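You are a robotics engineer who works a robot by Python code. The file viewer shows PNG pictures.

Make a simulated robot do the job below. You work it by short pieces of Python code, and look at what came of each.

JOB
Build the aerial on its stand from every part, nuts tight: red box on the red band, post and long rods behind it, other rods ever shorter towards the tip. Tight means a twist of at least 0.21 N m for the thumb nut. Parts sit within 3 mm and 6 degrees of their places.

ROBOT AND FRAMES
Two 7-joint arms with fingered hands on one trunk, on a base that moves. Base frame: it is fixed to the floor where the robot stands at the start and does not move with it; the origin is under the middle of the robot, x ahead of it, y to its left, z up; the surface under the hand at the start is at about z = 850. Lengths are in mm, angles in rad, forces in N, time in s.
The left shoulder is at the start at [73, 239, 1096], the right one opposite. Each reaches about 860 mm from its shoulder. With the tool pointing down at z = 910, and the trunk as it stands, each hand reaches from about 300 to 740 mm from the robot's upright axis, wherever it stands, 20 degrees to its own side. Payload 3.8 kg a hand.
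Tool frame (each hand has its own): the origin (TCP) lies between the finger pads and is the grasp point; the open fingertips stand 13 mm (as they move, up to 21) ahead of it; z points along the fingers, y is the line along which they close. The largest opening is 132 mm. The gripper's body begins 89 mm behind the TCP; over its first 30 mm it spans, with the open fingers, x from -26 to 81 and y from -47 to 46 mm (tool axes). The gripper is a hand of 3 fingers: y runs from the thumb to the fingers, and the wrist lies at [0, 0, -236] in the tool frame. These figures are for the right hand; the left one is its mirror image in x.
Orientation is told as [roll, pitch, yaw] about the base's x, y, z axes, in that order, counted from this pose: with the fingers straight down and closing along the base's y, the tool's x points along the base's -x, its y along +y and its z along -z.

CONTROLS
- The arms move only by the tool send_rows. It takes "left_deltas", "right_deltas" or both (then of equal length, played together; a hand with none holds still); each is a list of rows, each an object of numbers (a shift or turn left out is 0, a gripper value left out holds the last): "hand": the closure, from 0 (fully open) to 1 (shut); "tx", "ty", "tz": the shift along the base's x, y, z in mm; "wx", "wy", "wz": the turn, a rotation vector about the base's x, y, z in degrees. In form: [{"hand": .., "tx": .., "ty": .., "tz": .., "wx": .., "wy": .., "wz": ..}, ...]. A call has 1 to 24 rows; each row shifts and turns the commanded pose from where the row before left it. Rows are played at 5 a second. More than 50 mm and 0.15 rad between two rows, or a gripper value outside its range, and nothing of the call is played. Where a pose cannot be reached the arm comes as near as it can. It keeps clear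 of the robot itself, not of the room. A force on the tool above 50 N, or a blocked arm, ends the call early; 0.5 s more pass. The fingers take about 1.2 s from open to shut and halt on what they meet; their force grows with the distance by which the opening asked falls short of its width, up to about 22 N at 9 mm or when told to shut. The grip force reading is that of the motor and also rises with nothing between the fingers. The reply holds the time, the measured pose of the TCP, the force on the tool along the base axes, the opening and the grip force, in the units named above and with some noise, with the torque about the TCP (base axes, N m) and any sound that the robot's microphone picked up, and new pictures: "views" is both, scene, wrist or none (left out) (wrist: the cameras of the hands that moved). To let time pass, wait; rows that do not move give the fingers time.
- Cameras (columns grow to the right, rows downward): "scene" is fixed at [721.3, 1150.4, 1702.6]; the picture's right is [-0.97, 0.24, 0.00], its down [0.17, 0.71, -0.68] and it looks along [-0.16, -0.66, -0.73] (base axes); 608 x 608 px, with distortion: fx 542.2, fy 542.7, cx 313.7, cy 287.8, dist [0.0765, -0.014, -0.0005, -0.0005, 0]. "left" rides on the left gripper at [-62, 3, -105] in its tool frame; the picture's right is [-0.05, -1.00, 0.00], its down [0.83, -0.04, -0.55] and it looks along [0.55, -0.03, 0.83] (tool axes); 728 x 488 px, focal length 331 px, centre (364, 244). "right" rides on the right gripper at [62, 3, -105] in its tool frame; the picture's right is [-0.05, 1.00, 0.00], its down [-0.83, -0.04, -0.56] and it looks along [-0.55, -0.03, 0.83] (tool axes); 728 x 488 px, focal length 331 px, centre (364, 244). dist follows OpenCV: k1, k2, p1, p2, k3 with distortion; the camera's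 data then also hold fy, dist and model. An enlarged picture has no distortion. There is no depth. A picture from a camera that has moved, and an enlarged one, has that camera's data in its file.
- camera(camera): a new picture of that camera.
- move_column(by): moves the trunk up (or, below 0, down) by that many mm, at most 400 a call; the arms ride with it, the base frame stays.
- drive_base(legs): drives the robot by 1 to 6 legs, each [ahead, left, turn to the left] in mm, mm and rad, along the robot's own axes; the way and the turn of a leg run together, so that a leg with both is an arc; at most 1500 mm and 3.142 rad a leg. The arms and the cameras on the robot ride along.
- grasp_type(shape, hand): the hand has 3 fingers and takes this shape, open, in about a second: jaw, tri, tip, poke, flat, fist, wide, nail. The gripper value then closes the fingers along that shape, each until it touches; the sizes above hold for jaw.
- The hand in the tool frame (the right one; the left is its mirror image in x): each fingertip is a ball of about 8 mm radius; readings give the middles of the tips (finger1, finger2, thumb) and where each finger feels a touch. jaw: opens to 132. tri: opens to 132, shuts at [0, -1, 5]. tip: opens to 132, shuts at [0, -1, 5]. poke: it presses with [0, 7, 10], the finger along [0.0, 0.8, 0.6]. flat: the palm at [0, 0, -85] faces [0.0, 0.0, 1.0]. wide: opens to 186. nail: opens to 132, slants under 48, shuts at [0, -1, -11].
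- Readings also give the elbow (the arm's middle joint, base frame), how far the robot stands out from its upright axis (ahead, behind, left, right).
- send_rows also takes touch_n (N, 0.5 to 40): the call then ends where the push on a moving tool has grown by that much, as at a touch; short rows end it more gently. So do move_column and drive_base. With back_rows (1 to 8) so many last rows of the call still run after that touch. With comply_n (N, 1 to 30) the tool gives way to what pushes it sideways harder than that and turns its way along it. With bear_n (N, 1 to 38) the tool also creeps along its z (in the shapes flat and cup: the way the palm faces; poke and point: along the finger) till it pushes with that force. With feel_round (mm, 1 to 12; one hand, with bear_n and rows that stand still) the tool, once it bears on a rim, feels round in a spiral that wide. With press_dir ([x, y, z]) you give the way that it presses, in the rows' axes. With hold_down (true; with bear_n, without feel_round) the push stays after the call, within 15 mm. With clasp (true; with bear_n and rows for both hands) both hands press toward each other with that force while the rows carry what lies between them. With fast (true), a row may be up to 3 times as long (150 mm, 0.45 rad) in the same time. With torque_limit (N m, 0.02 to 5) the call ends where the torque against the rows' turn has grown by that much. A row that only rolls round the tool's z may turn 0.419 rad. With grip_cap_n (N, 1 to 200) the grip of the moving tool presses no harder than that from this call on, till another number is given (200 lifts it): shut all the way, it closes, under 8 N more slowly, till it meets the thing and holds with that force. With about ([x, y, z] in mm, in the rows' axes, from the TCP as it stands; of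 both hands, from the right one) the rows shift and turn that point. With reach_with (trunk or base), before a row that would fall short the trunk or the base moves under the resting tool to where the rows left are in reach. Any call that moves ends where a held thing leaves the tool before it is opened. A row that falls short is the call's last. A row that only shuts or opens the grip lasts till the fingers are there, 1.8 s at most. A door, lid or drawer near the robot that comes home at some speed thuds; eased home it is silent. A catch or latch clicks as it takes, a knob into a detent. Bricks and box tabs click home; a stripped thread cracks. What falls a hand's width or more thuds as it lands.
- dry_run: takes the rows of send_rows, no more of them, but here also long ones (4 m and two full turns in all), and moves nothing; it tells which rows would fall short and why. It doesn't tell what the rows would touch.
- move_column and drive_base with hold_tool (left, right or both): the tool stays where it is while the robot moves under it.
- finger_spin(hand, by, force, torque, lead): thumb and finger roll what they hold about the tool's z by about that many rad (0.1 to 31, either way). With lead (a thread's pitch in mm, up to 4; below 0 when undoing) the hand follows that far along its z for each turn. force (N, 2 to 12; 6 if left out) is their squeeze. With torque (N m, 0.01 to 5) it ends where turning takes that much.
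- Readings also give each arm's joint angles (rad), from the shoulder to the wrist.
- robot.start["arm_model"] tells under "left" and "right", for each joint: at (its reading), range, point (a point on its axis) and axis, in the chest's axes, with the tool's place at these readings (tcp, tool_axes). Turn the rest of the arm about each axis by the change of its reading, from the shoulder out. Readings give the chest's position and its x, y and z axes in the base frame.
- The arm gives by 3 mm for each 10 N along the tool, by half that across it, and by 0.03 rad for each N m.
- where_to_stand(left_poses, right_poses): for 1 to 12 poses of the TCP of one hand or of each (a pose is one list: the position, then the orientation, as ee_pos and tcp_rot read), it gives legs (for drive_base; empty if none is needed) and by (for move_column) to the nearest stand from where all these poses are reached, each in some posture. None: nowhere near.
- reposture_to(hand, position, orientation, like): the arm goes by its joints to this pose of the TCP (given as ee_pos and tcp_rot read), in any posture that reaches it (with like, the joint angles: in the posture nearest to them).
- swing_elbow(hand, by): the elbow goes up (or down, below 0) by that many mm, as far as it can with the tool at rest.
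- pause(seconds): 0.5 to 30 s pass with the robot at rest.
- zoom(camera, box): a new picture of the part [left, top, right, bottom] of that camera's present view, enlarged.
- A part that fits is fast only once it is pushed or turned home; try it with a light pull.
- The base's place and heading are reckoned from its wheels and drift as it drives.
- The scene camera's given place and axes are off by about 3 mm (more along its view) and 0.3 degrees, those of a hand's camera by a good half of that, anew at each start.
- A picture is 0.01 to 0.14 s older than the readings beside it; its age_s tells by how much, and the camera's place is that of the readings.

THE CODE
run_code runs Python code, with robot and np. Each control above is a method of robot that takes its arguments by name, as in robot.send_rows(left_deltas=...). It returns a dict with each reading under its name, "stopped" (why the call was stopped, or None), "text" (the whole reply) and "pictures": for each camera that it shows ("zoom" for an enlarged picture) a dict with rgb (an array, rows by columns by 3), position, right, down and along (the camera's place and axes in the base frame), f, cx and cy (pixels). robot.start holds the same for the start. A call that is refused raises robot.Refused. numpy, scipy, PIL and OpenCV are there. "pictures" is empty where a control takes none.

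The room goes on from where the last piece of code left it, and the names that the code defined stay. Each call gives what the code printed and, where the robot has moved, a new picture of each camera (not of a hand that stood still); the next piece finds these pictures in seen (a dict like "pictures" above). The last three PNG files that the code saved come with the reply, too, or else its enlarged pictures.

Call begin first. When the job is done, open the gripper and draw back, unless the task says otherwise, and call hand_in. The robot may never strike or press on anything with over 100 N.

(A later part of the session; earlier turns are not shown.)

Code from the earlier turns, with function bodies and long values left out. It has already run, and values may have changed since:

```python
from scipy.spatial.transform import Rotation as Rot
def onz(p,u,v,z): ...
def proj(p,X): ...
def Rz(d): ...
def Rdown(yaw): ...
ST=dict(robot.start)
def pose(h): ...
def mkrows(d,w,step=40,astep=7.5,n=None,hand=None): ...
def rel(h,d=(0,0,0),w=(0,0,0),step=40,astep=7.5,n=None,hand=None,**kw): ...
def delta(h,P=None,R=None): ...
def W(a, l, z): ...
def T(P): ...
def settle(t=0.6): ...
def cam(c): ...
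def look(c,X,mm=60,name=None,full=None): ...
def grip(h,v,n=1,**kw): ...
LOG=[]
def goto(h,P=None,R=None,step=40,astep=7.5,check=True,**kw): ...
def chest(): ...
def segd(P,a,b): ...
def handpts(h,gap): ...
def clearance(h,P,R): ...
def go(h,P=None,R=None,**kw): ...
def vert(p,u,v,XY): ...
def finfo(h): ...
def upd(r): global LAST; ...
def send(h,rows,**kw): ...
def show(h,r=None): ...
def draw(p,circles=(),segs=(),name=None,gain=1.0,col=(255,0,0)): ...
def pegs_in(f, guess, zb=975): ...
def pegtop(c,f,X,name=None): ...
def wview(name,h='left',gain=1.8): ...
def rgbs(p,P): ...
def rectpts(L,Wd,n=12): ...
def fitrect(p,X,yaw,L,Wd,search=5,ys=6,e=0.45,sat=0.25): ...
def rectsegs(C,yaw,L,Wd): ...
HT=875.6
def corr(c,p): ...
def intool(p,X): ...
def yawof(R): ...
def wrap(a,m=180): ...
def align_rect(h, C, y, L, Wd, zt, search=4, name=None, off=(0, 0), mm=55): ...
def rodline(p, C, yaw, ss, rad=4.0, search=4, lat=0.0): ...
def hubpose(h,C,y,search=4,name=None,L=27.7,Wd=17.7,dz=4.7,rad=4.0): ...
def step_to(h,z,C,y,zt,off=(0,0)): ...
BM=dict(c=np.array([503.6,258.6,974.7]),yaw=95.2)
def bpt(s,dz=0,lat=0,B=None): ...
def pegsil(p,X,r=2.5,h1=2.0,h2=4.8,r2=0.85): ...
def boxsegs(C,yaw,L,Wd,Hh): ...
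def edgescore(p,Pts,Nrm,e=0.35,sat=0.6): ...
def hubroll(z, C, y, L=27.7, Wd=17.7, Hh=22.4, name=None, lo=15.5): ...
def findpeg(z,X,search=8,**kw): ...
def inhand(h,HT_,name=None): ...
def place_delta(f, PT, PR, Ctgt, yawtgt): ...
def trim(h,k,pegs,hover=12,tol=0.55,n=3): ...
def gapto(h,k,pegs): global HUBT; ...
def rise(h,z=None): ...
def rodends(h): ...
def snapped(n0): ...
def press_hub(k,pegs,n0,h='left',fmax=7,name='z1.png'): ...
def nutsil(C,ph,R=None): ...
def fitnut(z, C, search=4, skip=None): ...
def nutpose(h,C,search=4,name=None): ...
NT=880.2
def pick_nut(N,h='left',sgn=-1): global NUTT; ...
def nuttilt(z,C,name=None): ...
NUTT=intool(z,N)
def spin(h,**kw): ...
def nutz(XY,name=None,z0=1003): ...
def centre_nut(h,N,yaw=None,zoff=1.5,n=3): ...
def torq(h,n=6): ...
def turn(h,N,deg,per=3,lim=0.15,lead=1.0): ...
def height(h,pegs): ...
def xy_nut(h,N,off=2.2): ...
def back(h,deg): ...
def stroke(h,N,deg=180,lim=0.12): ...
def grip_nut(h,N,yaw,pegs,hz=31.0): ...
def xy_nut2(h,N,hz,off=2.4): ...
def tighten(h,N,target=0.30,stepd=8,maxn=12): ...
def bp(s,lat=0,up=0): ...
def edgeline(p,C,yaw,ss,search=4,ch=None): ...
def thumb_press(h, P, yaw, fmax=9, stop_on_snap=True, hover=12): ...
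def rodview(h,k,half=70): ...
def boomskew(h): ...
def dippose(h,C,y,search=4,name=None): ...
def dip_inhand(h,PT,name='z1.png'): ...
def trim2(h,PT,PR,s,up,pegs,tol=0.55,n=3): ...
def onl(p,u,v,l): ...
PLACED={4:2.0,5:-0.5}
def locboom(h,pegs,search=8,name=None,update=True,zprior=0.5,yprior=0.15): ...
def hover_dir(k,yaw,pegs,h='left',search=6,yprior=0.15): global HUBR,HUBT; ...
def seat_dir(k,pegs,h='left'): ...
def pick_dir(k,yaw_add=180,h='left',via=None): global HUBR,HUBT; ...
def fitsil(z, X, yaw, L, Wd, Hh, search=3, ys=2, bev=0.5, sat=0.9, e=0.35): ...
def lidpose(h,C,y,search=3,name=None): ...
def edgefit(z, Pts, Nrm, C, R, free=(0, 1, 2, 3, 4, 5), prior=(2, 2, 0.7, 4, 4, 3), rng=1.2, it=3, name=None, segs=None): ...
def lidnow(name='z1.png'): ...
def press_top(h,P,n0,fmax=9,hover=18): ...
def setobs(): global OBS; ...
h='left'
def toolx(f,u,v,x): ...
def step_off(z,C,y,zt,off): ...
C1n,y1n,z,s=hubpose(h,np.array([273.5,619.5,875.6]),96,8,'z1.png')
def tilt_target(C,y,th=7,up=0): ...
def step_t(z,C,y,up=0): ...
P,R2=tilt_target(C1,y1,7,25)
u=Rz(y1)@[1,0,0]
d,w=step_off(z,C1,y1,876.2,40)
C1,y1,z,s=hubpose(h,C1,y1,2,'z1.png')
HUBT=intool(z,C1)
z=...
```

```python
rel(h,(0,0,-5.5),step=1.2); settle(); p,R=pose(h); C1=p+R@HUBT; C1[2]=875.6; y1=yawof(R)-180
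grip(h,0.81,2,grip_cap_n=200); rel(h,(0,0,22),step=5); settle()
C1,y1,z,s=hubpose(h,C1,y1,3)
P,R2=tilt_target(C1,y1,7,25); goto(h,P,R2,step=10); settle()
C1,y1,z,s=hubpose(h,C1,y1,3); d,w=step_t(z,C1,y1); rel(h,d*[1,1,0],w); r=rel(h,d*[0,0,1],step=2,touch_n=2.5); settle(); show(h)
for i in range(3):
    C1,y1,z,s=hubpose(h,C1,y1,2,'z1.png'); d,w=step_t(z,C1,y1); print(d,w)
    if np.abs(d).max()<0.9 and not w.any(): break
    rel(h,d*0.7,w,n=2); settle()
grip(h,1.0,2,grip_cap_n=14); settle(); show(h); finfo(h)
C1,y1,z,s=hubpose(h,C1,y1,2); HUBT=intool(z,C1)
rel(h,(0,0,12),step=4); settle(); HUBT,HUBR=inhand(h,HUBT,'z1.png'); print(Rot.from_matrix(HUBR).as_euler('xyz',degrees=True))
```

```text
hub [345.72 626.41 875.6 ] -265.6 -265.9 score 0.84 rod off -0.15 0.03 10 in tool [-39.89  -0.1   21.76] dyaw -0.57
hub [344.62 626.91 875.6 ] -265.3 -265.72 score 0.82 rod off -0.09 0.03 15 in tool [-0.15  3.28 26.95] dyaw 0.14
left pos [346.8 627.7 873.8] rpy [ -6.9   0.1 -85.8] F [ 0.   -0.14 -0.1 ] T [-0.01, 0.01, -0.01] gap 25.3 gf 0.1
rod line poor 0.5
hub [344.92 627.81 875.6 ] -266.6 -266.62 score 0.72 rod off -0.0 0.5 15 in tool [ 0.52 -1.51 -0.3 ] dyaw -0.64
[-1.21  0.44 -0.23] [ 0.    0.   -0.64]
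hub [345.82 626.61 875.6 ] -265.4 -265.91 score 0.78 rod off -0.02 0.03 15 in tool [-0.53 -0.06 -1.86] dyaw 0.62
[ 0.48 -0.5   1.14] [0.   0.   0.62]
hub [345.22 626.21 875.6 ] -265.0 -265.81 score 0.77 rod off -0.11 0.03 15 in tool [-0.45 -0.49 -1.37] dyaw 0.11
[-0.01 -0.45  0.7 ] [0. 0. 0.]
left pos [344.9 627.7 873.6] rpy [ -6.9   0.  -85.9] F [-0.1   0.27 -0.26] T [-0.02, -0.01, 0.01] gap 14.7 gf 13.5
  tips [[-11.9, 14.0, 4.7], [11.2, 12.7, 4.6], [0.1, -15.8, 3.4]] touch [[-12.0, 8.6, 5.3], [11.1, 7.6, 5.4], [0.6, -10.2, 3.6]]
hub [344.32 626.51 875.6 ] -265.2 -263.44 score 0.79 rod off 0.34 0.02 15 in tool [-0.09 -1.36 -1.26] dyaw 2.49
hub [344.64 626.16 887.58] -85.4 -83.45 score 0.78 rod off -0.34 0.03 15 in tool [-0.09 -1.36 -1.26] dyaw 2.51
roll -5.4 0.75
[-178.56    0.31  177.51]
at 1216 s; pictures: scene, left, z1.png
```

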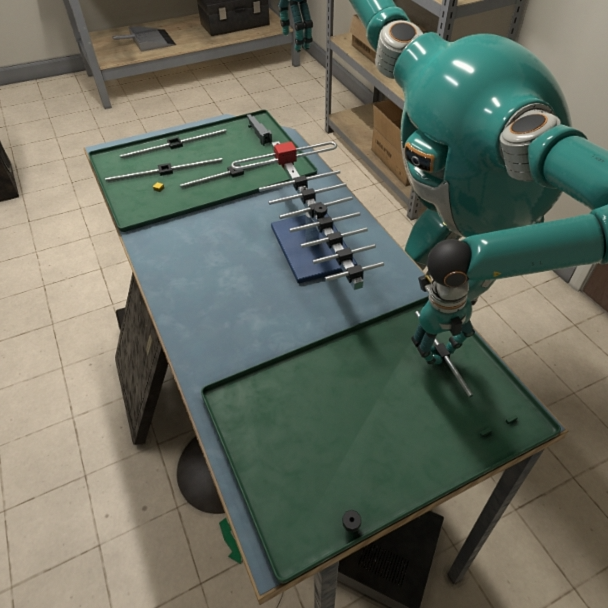

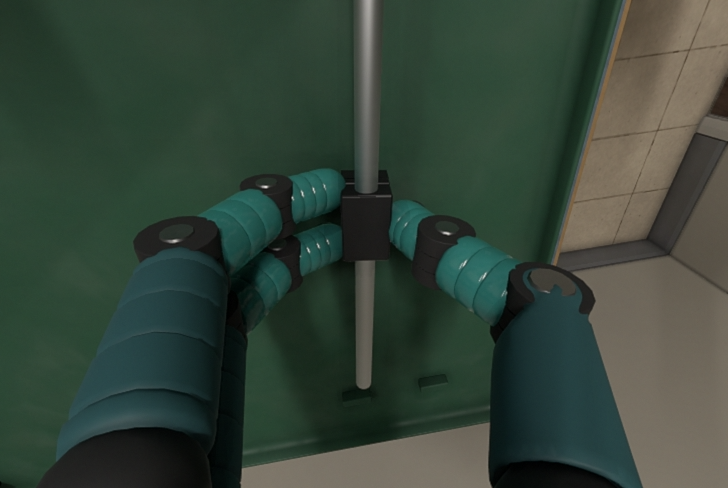

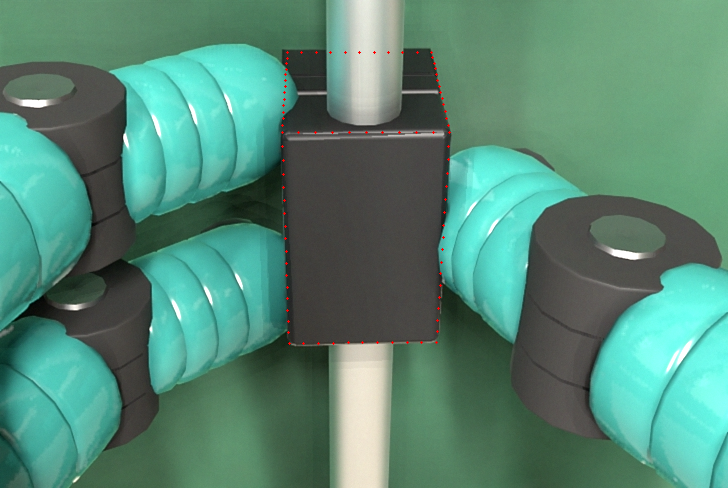

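```python
rise(h,1060); go(h,np.r_[bp(60)[:2]+[15,0],1062],Rdown(290),step=30)
go(h,np.r_[bp(-125)[:2],1060],Rdown(BM['yaw']+270-2.5),step=30); settle(); print(ST[h+'_joint angles'])
HUBT,HUBR=inhand(h,HUBT,'z1.png'); print(Rot.from_matrix(HUBR).as_euler('xyz',degrees=True))
B,f=locboom(h,[0,1,2,3,4],search=5,name='z2.png',yprior=0.3); setobs()
def lean_delta(f,up,lean=3):
    p,R=f['tool']; Rp=R@HUBR; y=np.degrees(np.arctan2(Rp[1,0],Rp[0,0])); Rt=Rz(y+wrap(BM['yaw']+90-y))
    ax=Rz(BM['yaw'])@[0,1,0]; Rt=Rot.from_rotvec(ax*np.radians(lean)).as_matrix()@Rt   # top toward +s
    Rn=Rt@HUBR.T; hole=HUBT+HUBR@[0,0,-14.5]
    return bp(-125,0,up)-Rn@hole-p, np.degrees(Rot.from_matrix(Rn@R.T).as_rotvec()),Rn
d,w,Rn=lean_delta(f,25); print(d,w,'up axis in boom frame',Rz(BM['yaw']).T@(-Rn[:,2]))
```

```text
[2.452, 0.562, -1.435, 1.398, 2.058, -1.611, 2.789]
hub [ 518.62  133.55 1061.48] 6.9 6.95 score 0.84 rod off 0.26 0.02 15 in tool [-0.08 -1.46 -1.26] dyaw 2.19
roll 1.8 0.86
[-177.86   -0.17  177.8 ]
boom [0, 3] [503.39 259.15 974.07  97.25] max res/sigma 0.4
[  0.44   2.24 -48.05] [-4.76 -0.59  0.29] up axis in boom frame [0.09 0.   1.  ]
at 1223 s; pictures: scene, left, z1.png, z2.png
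```

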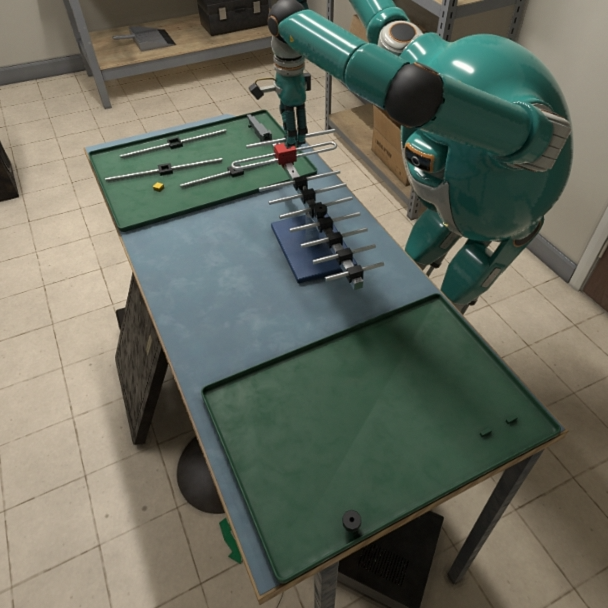

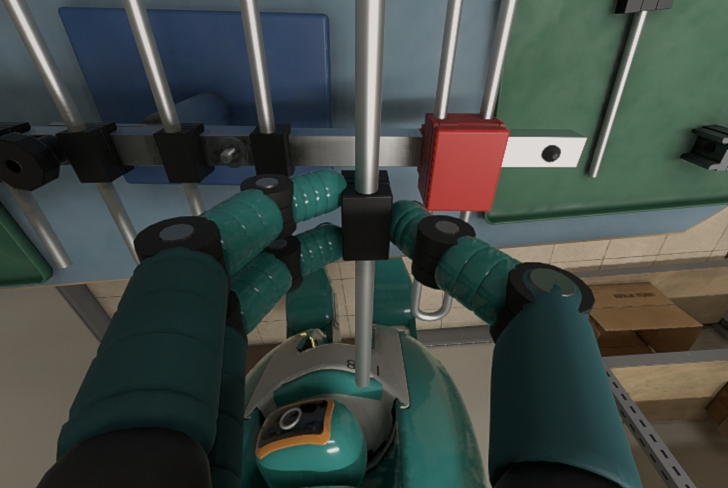

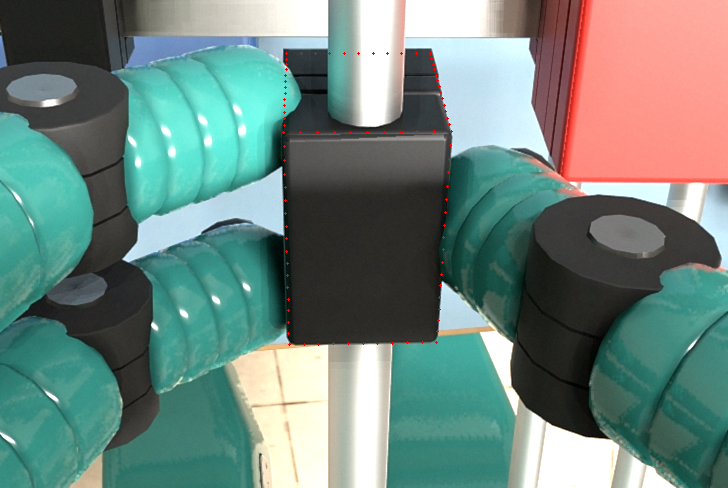

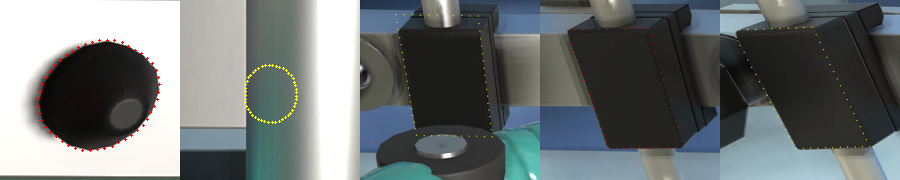

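```python
rel(h,d*[1,1,0]+[0,0,-10],w,step=10); r=rel(h,[0,0,d[2]+10-12],step=4,touch_n=3); settle(); show(h)
for i in range(3):
    B,f=locboom(h,[0,3,4],search=3,name='z2.png'); d,w,Rn=lean_delta(f,13); print('trim',d,w); w[np.abs(w)<0.6]=0
    if np.linalg.norm(d[:2])<0.55 and not w.any(): break
    rel(h,d*[1,1,0],w,n=2); settle()
zz=look(h,bp(-145,0,20),80,'z1.png')
```

```text
left pos [ 519.3  136.8 1000.2] rpy [-4.6 -0.4  4.8] F [-0.12  0.04  0.06] T [0.01, -0.02, 0.01] gap 14.7 gf 14.5
boom [0] [503.11 257.68 973.7   97.25] max res/sigma 0.0
trim [ 0.08 -0.59 -0.86] [-0.45  0.05  0.24]
boom [0] [503.13 257.72 973.7   97.25] max res/sigma 0.0
trim [ 0.04 -0.65 -0.96] [-0.44  0.06  0.23]
boom [0] [503.44 258.44 973.7   97.25] max res/sigma 0.0
trim [ 0.08 -0.15 -1.33] [-0.41  0.03  0.24]
at 1230 s; pictures: scene, left, z2.png, z1.png
```

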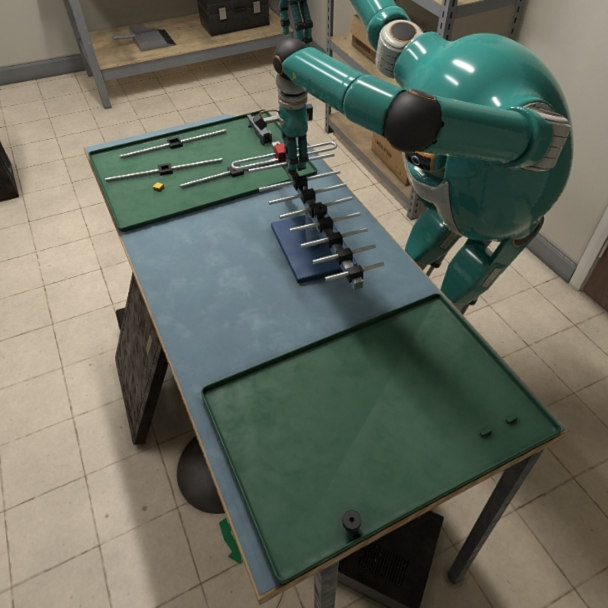

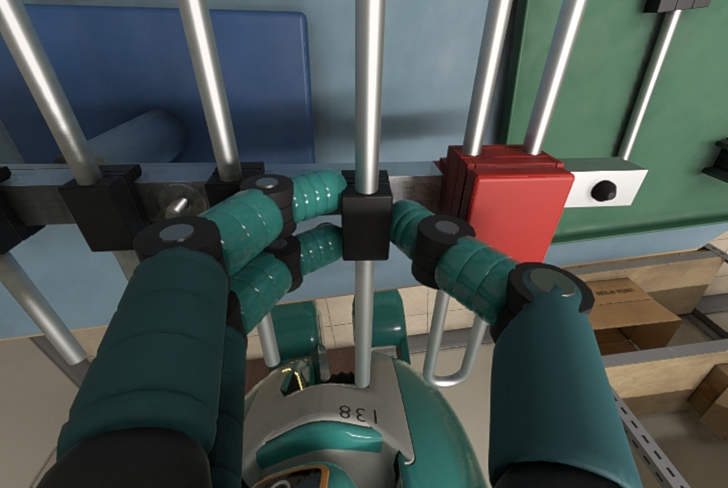

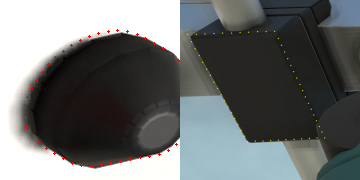

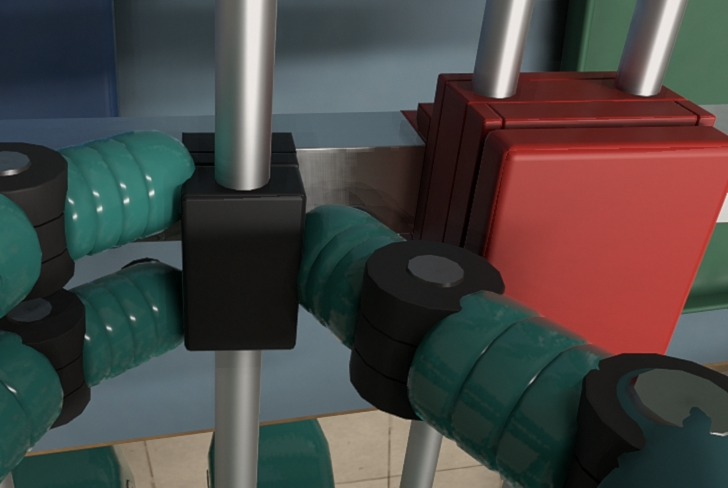

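```python
n0=len(LOG); z0=pose(h)[0][2]
r=rel(h,(0,0,-13.3),step=1,touch_n=3.5); settle(); show(h); finfo(h); print('went',pose(h)[0][2]-z0,'expected',d[2]-13)
zz=look(h,bp(-140,0,15),60,'z1.png')
```

```text
STOPPED: stopped in row 13 (left hand): the force on the tool changed by as much as was asked; the commanded pose now l
left pos [518.5 136.7 989.4] rpy [-4.7 -0.3  4.9] F [-0.38  0.64  0.13] T [-0.04, 0.02, 0.02] gap 14.9 gf 14.0
  tips [[-11.9, 14.0, 4.7], [11.2, 12.7, 4.6], [-0.3, -15.2, 4.9]] touch [[-12.6, 9.3, 4.8], [11.0, 7.3, 5.1], [-0.6, -9.9, 3.2]]
went -11.399999999999977 expected -14.326599814369274
at 1234 s; pictures: scene, left, z1.png
```

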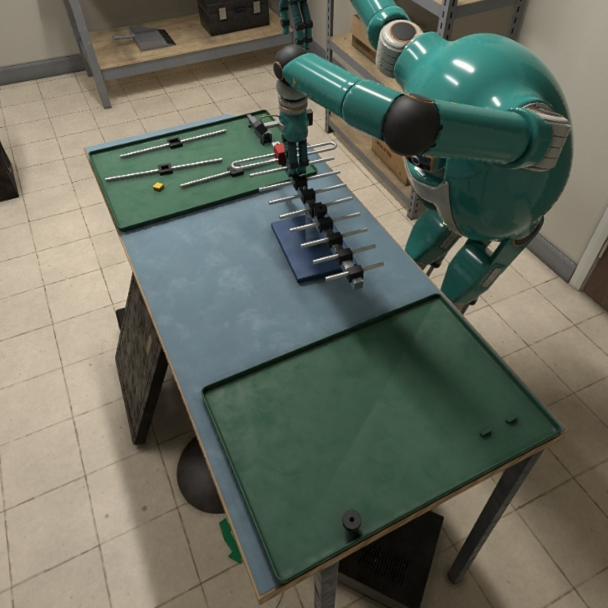

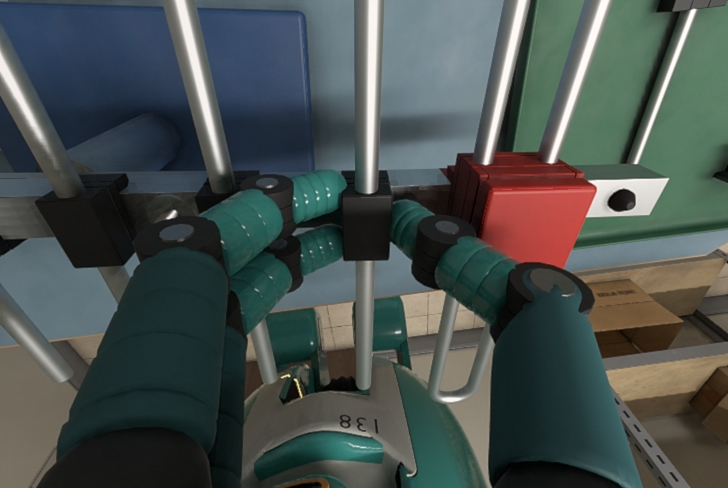

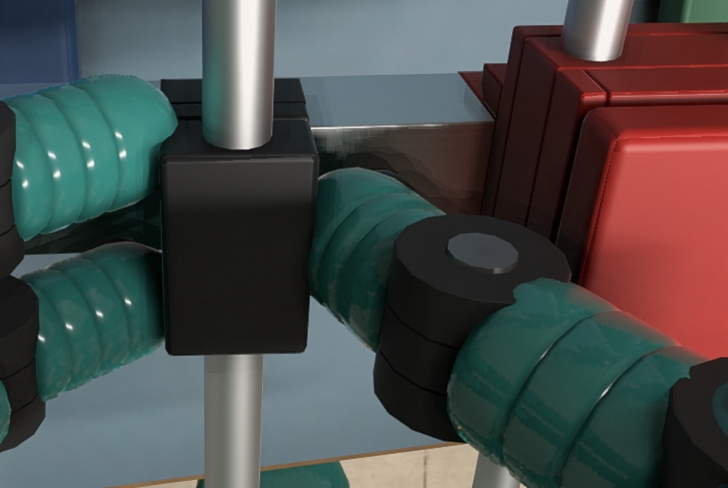

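```python
es=Rz(BM['yaw'])@[1,0,0]
send(h,[dict(hand=0.85,tx=float(es[0]*0.8),ty=float(es[1]*0.8)),dict(hand=0.84),{},{}],grip_cap_n=200); show(h); finfo(h)
rel(h,(0,0,25),step=3); settle(); grip(h,0.79)
B,f=locboom(h,[0,2,3],search=3)
C,y,z,s=hubpose(h,bp(-125,0,14.5),BM['yaw']+90,2,'z1.png'); print('on boom',Rz(BM['yaw']).T@(C-bp(-125,0,14.5)),wrap(y-BM['yaw']-90)); print(snapped(n0))
```

```text
left pos [518.1 138.2 989.2] rpy [-4.7 -0.3  4.9] F [-0.25  3.4   1.1 ] T [-0.09, 0.0, -0.02] gap 20.0 gf 0.0
  tips [[-12.2, 17.8, 5.3], [12.1, 15.9, 4.6], [0.8, -17.4, 2.7]] touch [None, [12.2, 37.9, -2.9], [-0.3, -39.0, -13.0]]
boom [0] [503.98 258.95 973.7   97.25] max res/sigma 0.0
hub [519.45 135.65 988.2 ] 186.9 186.59 score 0.92 rod off -0.15 0.03 15 in tool [-0.16  0.33 27.18] dyaw 1.82
on boom [0.73 0.21 0.  ] -0.6564622316208641
False
at 1239 s; pictures: scene, left, z1.png
```

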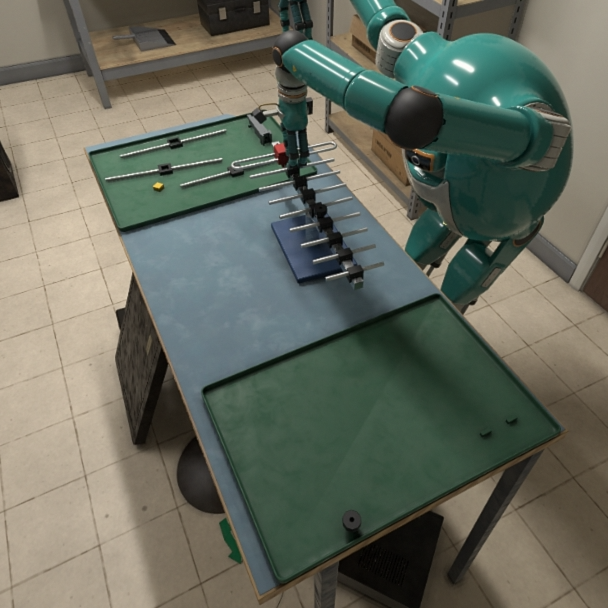

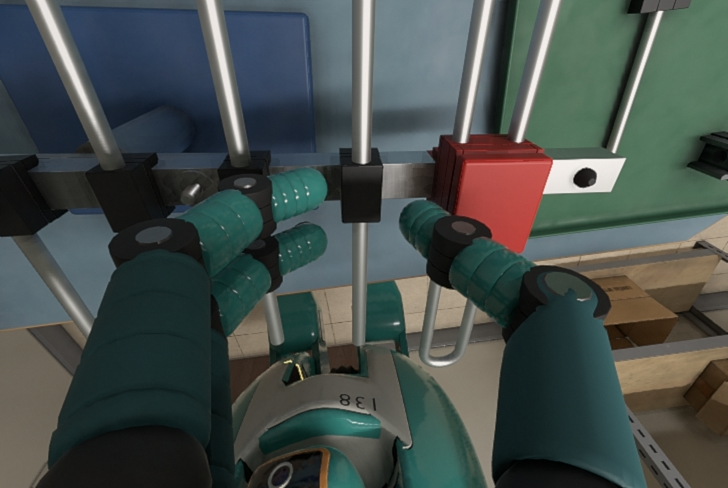

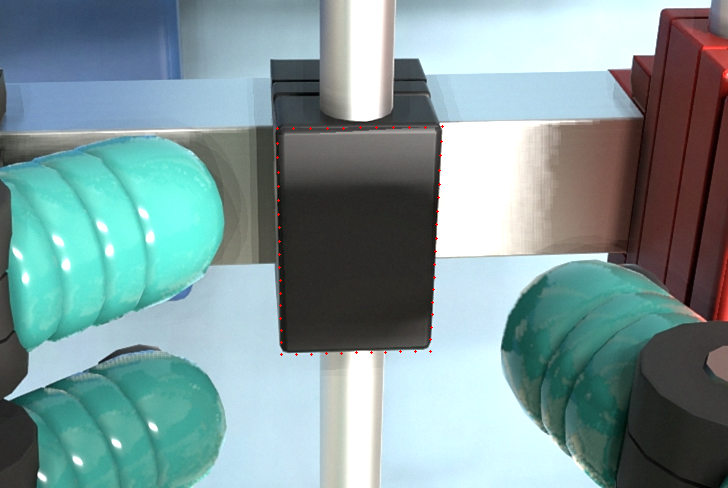

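```python
p,R=pose(h); goto(h,np.r_[bp(-125)[:2],1020],Rdown(BM['yaw']+270)); settle()
print(press_hub(1,[0,2,3],n0))
print([l for t in LOG[n0:] for l in t.split('\n') if 'heard' in l])
```

```text
boom [0] [504.09 260.27 973.7   97.25] max res/sigma 0.0
hub [519.95 136.07 988.2 ] 187.2 186.62 score 0.85 rod off -0.07 0.05 15 in tool [-0.93  0.85 31.31] dyaw -0.73
on boom [-0.21 -0.07  0.  ] -0.6252330679017888
  > heard : snap
STOPPED: stopped in row 8 (left hand): the force on the tool changed by as much as was asked; the commanded pose now li
left pos [ 521.2  135.2 1002.2] rpy [0.1 0.2 7.4] F [-0.4  0.7  1.3] T [-0.01, 0.03, -0.02] gap 0.0 gf 22.5
snapped True
True
['heard: snap']
at 1248 s; pictures: scene, left, z1.png
```

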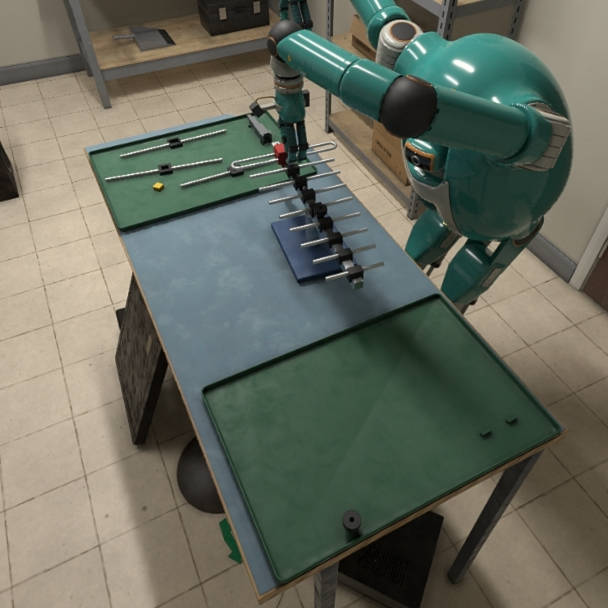

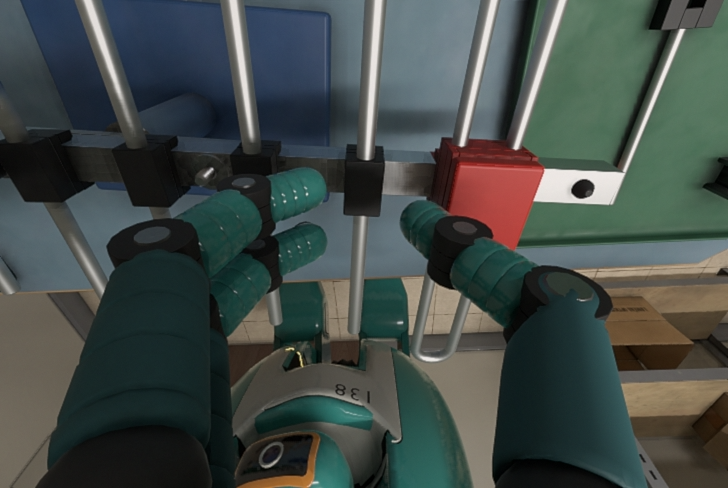

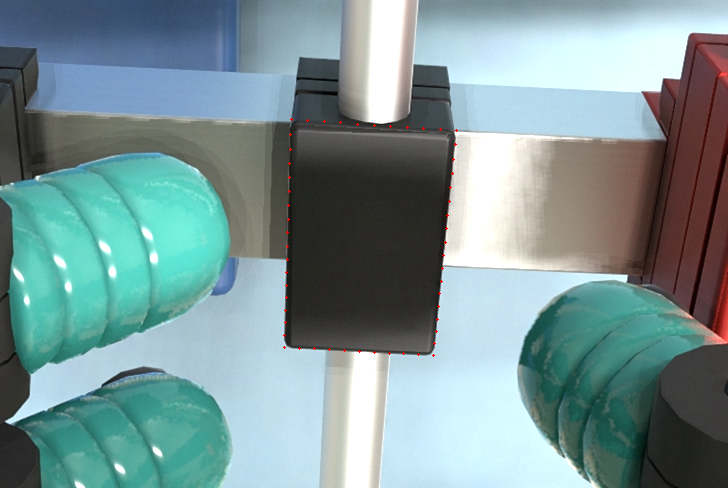

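```python
PLACED[1]=-0.6
rise(h,1065); go(h,np.r_[bp(100)[:2]+[15,0],1065],Rdown(280),step=30)
N2=np.array([593.8,869.8,880.2])
r=robot.where_to_stand(left_poses=[[*N2[:2],z,0,0,np.radians(wrap2)] for z in (875,960) for wrap2 in (-120,)]); print(r['text'][:600])
print({k:v for k,v in ST.items() if 'base' in k or 'chest' in k or 'column' in k})
```

```text
legs: [[0.0, 375.0, 0.0], [0.0, 0.0, -1.047]]
by: 0.0
{'chest position': [95.6, 112.1, 1100.2], 'chest axes': [[0.8901, 0.2129, -0.4029], [-0.2327, 0.9726, -0.0002], [0.3918, 0.0939, 0.9152]]}
at 1252 s; pictures: scene, left
```

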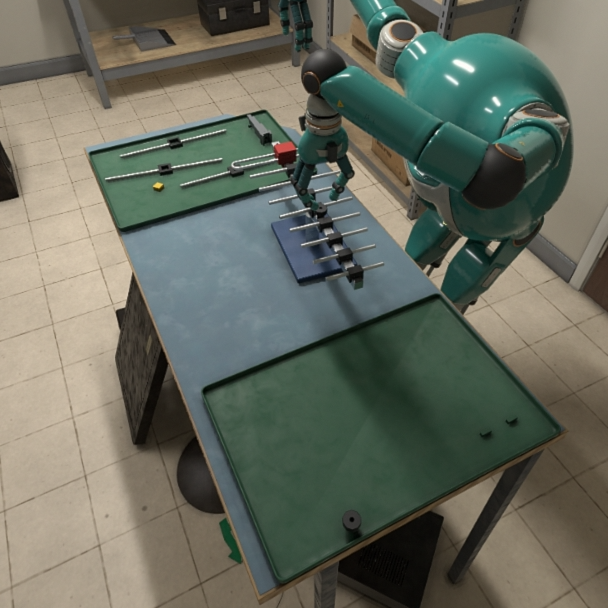

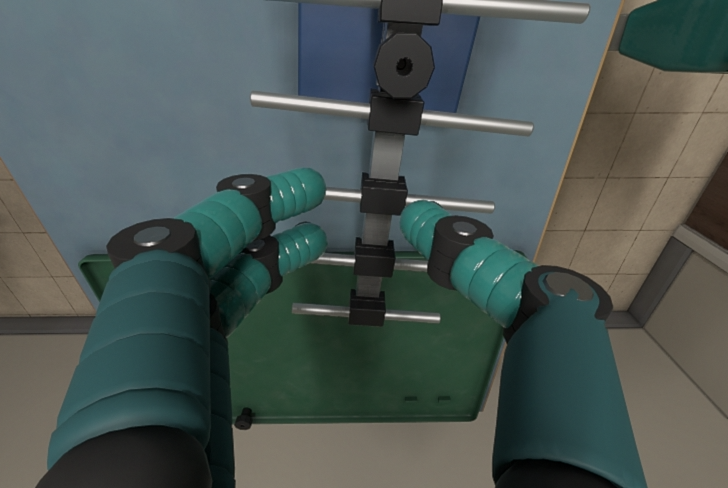

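```python
show('right')
r=upd(robot.drive_base(legs=[[0,250,0]])); print(r['text'][:200]); print([l for l in r['text'].split('\n') if 'base' in l or 'stands' in l or 'stop' in l])
upd(robot.grasp_type(shape='tip',hand='left')); send(h,[dict(hand=0.70)])
for yaw in (240,215):
    d,w=delta(h,np.r_[N2[:2],880],Rdown(yaw)); print(robot.dry_run(left_deltas=mkrows(d,w,n=10))['text'][:300])
```

```text
right pos [ 436.7 -210.1 1121.3] rpy [ 0.3  0.  13. ] F [ 0.6 -0.4  0.1] T [-0.06, -0.03, -0.02] gap 78.1 gf 0.0
time_s: 1254.8
left_ee_pos: [448.3, 598.3, 1066.7]
left_tcp_rot: [-0.003, -0.004, -1.397]
left_contact_force: [0.3, 0.0, 1.1]
left_ft_torque: [0.01, -0.01, -0.02]
left_finger_gap: 27.9
left_finger_for
['stands out: [551.0, 280.0, 458.0, 615.0]']
left hand would fall short: row 10 (row 10: the arm is stretched; short by 11.0 mm and 0.017 rad; the last pose is in reach with the trunk moved by -50.0 mm; with reach_with the robot looks for a place from which the rows are in reach)
left fingertips at the last pose, as now bent (base frame): [[61
left hand would fall short: row 10 (row 10: the arm is stretched; short by 10.0 mm and 0.035 rad; the last pose is in reach with the trunk moved by -50.0 mm; with reach_with the robot looks for a place from which the rows are in reach)
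left fingertips at the last pose, as now bent (base frame): [[60
at 1258 s; pictures: scene, right, left
```

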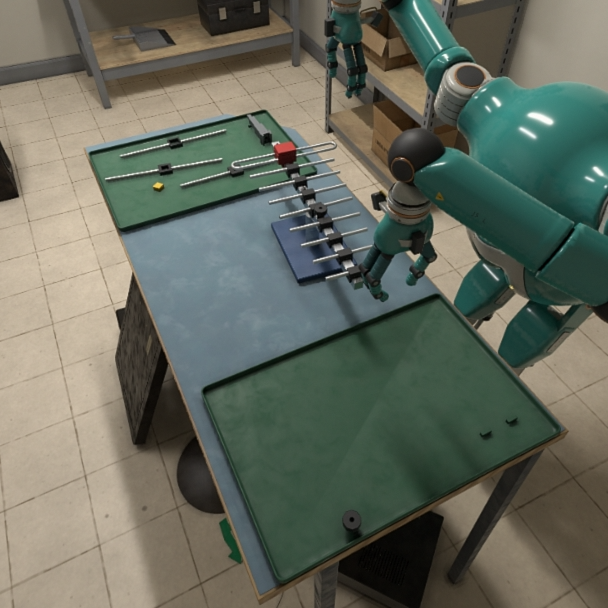

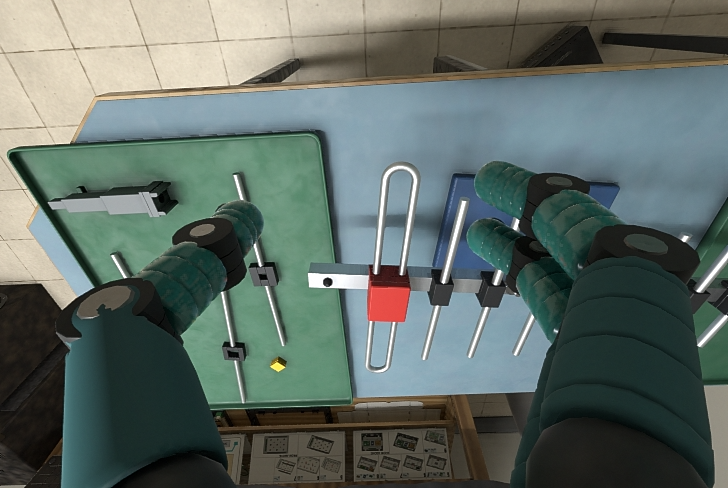

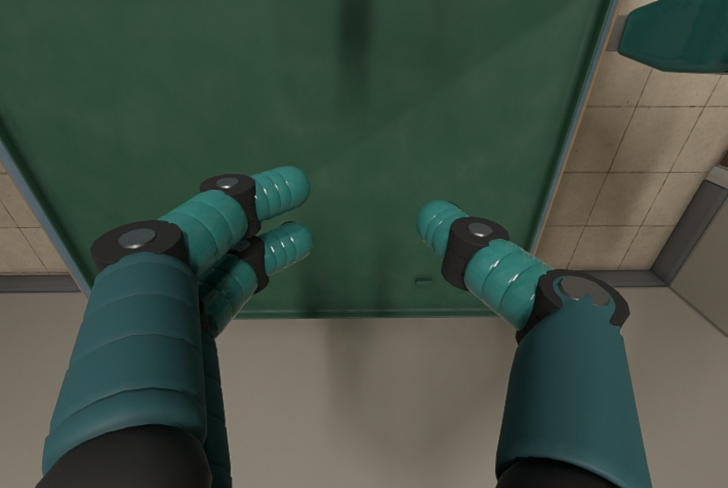

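```python
r=upd(robot.drive_base(legs=[[80,0,0]])); print(r['stopped'])
goto(h,np.r_[N2[:2],1000],Rdown(262),step=30); goto(h,np.r_[N2[:2],925],step=20); settle(); show(h); print(ST[h+'_joint angles'],NT)
N2,ph,z,s=nutpose(h,N2,10,'z1.png')
```

```text
None
left pos [595.9 871.  925.7] rpy [  0.2   0.1 -98. ] F [-0.12 -0.38 -0.08] T [-0.03, 0.01, 0.03] gap 38.7 gf 0.0
[1.854, 1.216, -1.302, 1.122, 1.693, -1.611, -0.045] 880.2
nut [591.4 870.3 880.2] 5.0 0.86 in tool [-0.79 -4.33 46.61] phase vs tool -4.8
at 1264 s; pictures: scene, right, left, z1.png
```

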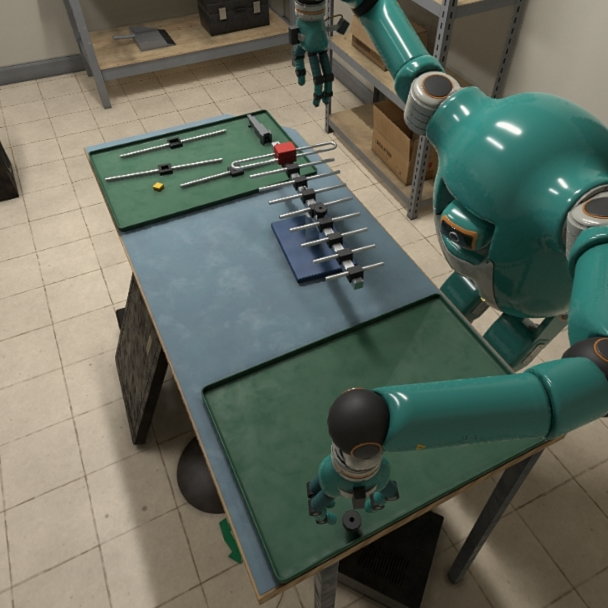

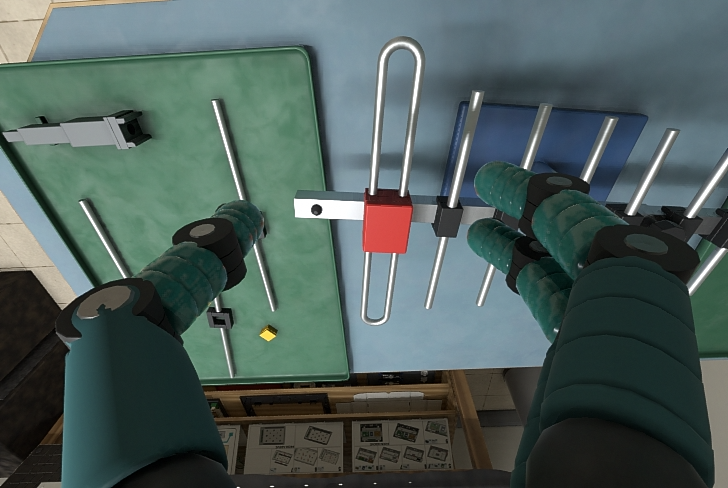

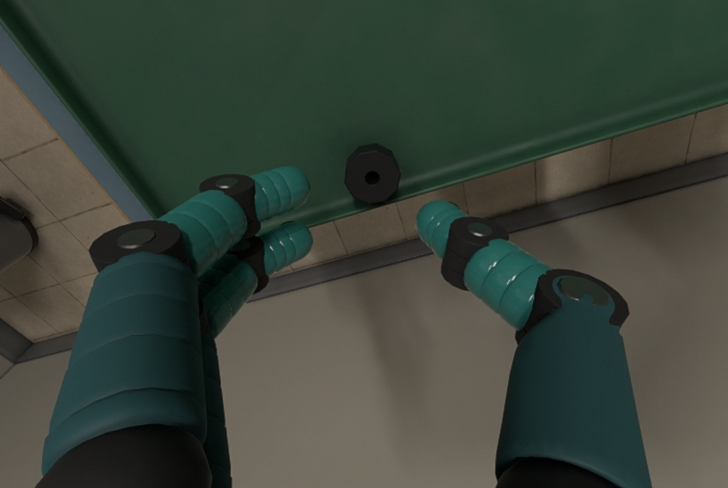

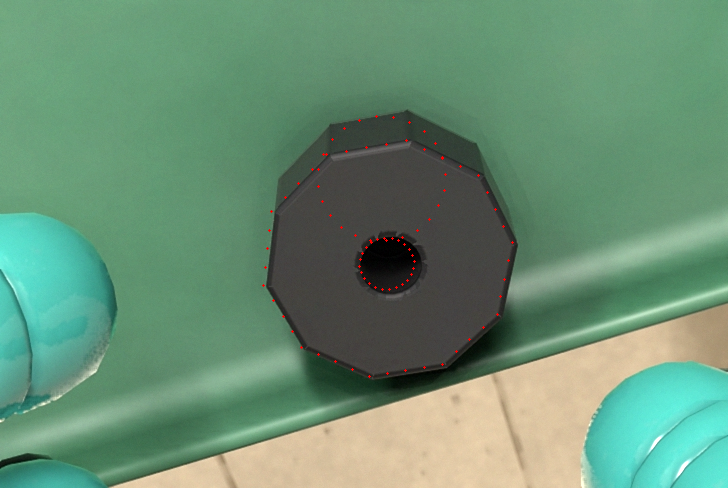

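```python
X=onz(z,600,312,866); print('rim l-offset',np.array(T(X)[:2])-np.array(T(N2)[:2]))
pick_nut(N2)
```

```text
rim l-offset [-21.48  20.04]
nut [591.4 870.3 880.2] 6.0 0.86 in tool [-0.79 -4.33 46.61] phase vs tool -3.8
nut [591.1 870.5 880.2] 4.0 0.85 in tool [ 0.49  1.28 19.84] phase vs tool -2.1
nut [590.1 870.9 880.2] 6.0 0.79 in tool [0.84 1.12 1.65] phase vs tool -0.0
nut [590.5 870.1 880.2] 4.0 0.84 in tool [0.09 1.13 0.05] phase vs tool -2.0
nut [590.4 869.6 880.2] 4.0 0.79 in tool [0.29 2.04 1.51] phase vs tool -2.0
left pos [589.  870.  881.1] rpy [   0.1   -0.1 -101.9] F [-0.23 -0.06  0.09] T [-0.02, -0.02, -0.03] gap 20.7 gf 3.8
  tips [[-11.8, 17.0, 5.0], [12.2, 19.1, 5.8], [0.2, -19.6, 4.3]] touch [[-7.9, 12.6, 5.2], [9.2, 12.2, 4.9], [1.8, -11.6, 3.8]]
nut [590.8 869.9 880.2] 3.0 0.85 in tool [0.65 2.31 1.51] phase vs tool -3.0
left pos [588.  871.3 922.2] rpy [   0.1   -0.1 -101.9] F [-0.27 -0.04 -0.37] T [0.03, -0.01, 0.01] gap 20.0 gf 8.7
  tips [[-12.0, 17.6, 5.1], [12.0, 17.7, 5.0], [0.3, -18.0, 3.5]] touch [[-9.0, 11.0, 5.4], [10.3, 12.5, 5.7], [1.3, -11.6, 3.9]]
nut [590.1  871.35 920.55] 2.0 0.88 in tool [0.63 2.21 1.51] phase vs tool -4.1
at 1277 s; pictures: scene, left, z1.png, z2.png
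```

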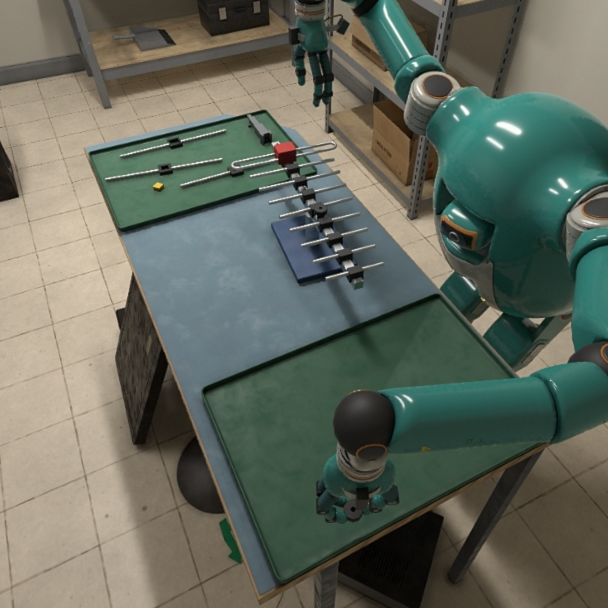

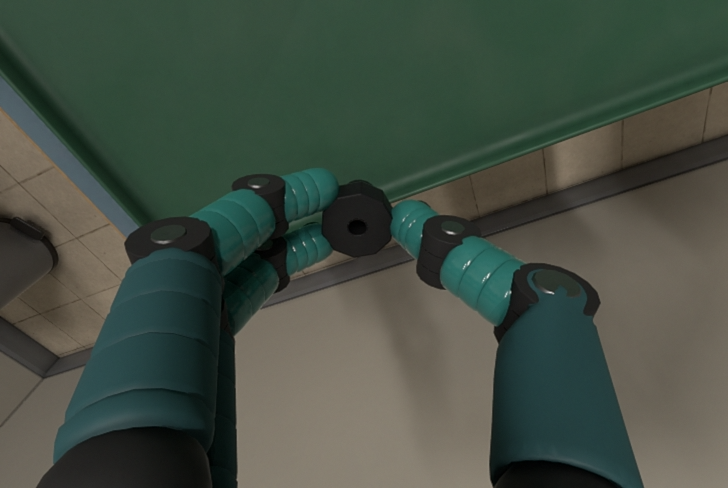

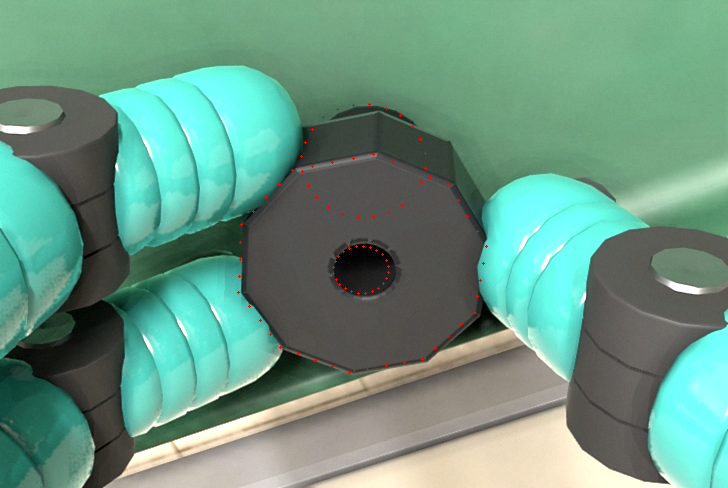

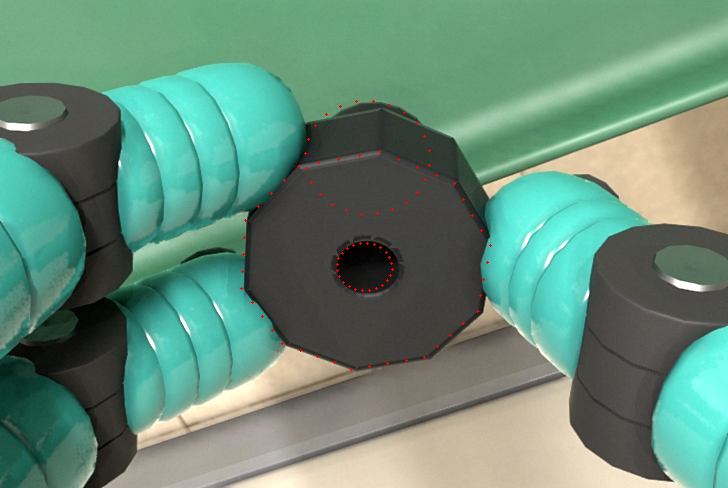

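```python
goto(h,np.r_[pose(h)[0][:2]+[-30,-30],1085],step=25)
goto(h,W(610,520,1090),Rdown(277),step=30)
r=upd(robot.drive_base(legs=[[-80,0,0],[0,-345,0]])); print(r['stopped']); show(h); show('right')
print(T(np.array(ST['chest position'])))
goto(h,np.r_[bp(-50)[:2],1075],Rdown(BM['yaw']+180),step=25); settle(); print(ST[h+'_joint angles'])
B,f=locboom(h,[0,1,2,3,4,5,6],search=8,name='z2.png',yprior=1.0,update=False)
```

```text
None
left pos [ 478.1  292.4 1089.7] rpy [  0.1  -0.1 -82.7] F [-0.3  0.3 -0.4] T [-0.03, 0.0, -0.02] gap 20.5 gf 8.6
right pos [ 457.5 -302.7 1120.4] rpy [ 0.3 -0.1 12.9] F [0.4 0.2 0.9] T [-0.06, -0.01, -0.01] gap 78.1 gf 0.1
[ 118.68   -7.7  1102.3 ]
[2.225, 1.012, -1.203, 1.731, 1.969, -1.791, 1.178]
boom [2, 5] [503.48 257.94 974.01  97.47] max res/sigma 0.8
at 1287 s; pictures: scene, right, left, z2.png
```

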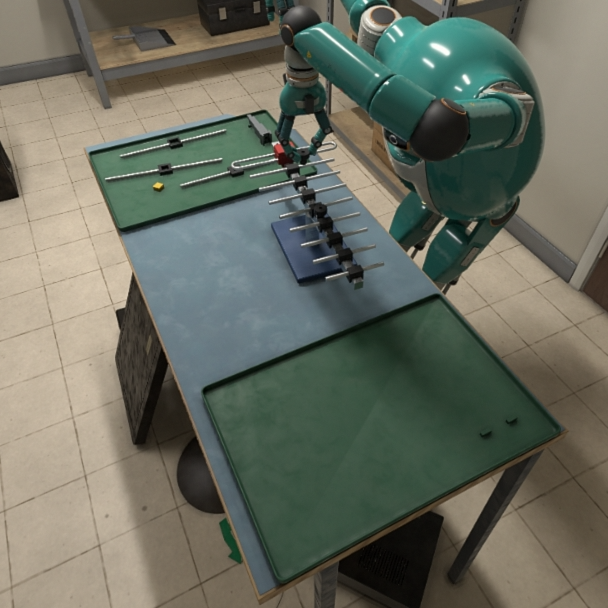

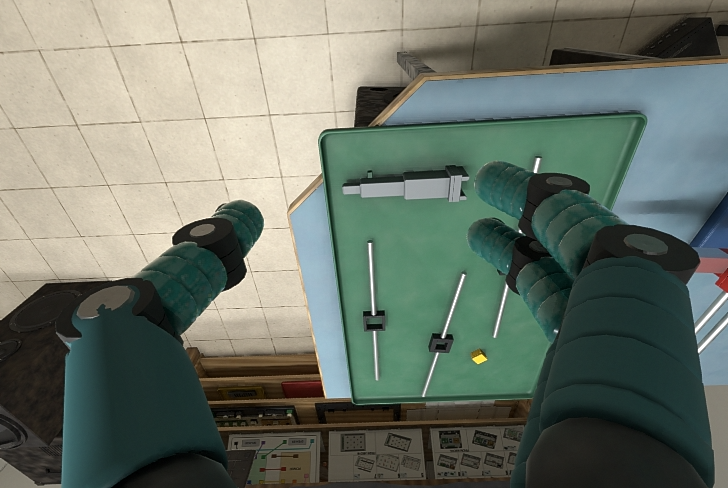

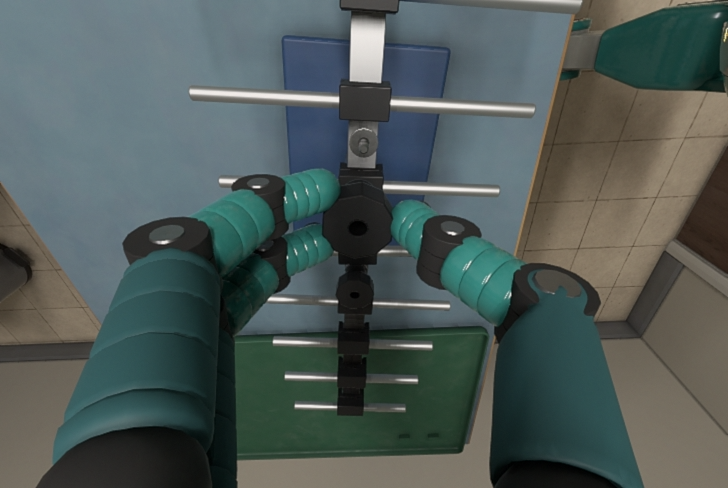

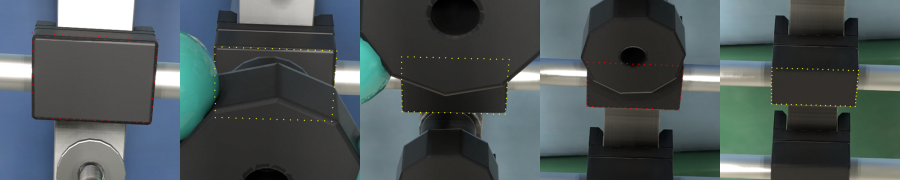

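```python
BM.update(c=np.r_[B['c'][:2],973.7]); setobs()
goto(h,np.r_[(bp(-50)-Rdown(BM['yaw']+180)@NUTT)[:2],1039],step=10); settle()
p,R=cam(h)['tool']; N,ph,z,s=nutpose(h,p+R@NUTT,2); NUTT=intool(z,N); Bc=nuttilt(z,N,'z1.png'); NB=intool(z,Bc); print(NUTT,NB)
zs=look(h,bp(-50,0,11.5),35); draw(zs,circles=[(bp(-50,0,11.5),2.4),(bp(-50,0,1.6),9)],name='z2.png',gain=1.4); print(proj(zs,bp(-50,0,11.5)))
```

```text
nut [ 511.87  207.14 1037.54] -15.0 0.88 in tool [0.87 1.94 1.51] phase vs tool -4.2
neck offset [-0.5  0.1  0. ] 0.72
[0.87 1.94 1.51] [ 1.07  1.46 28.31]
[363.99 243.89]
at 1289 s; pictures: scene, left, z1.png, z2.png
```

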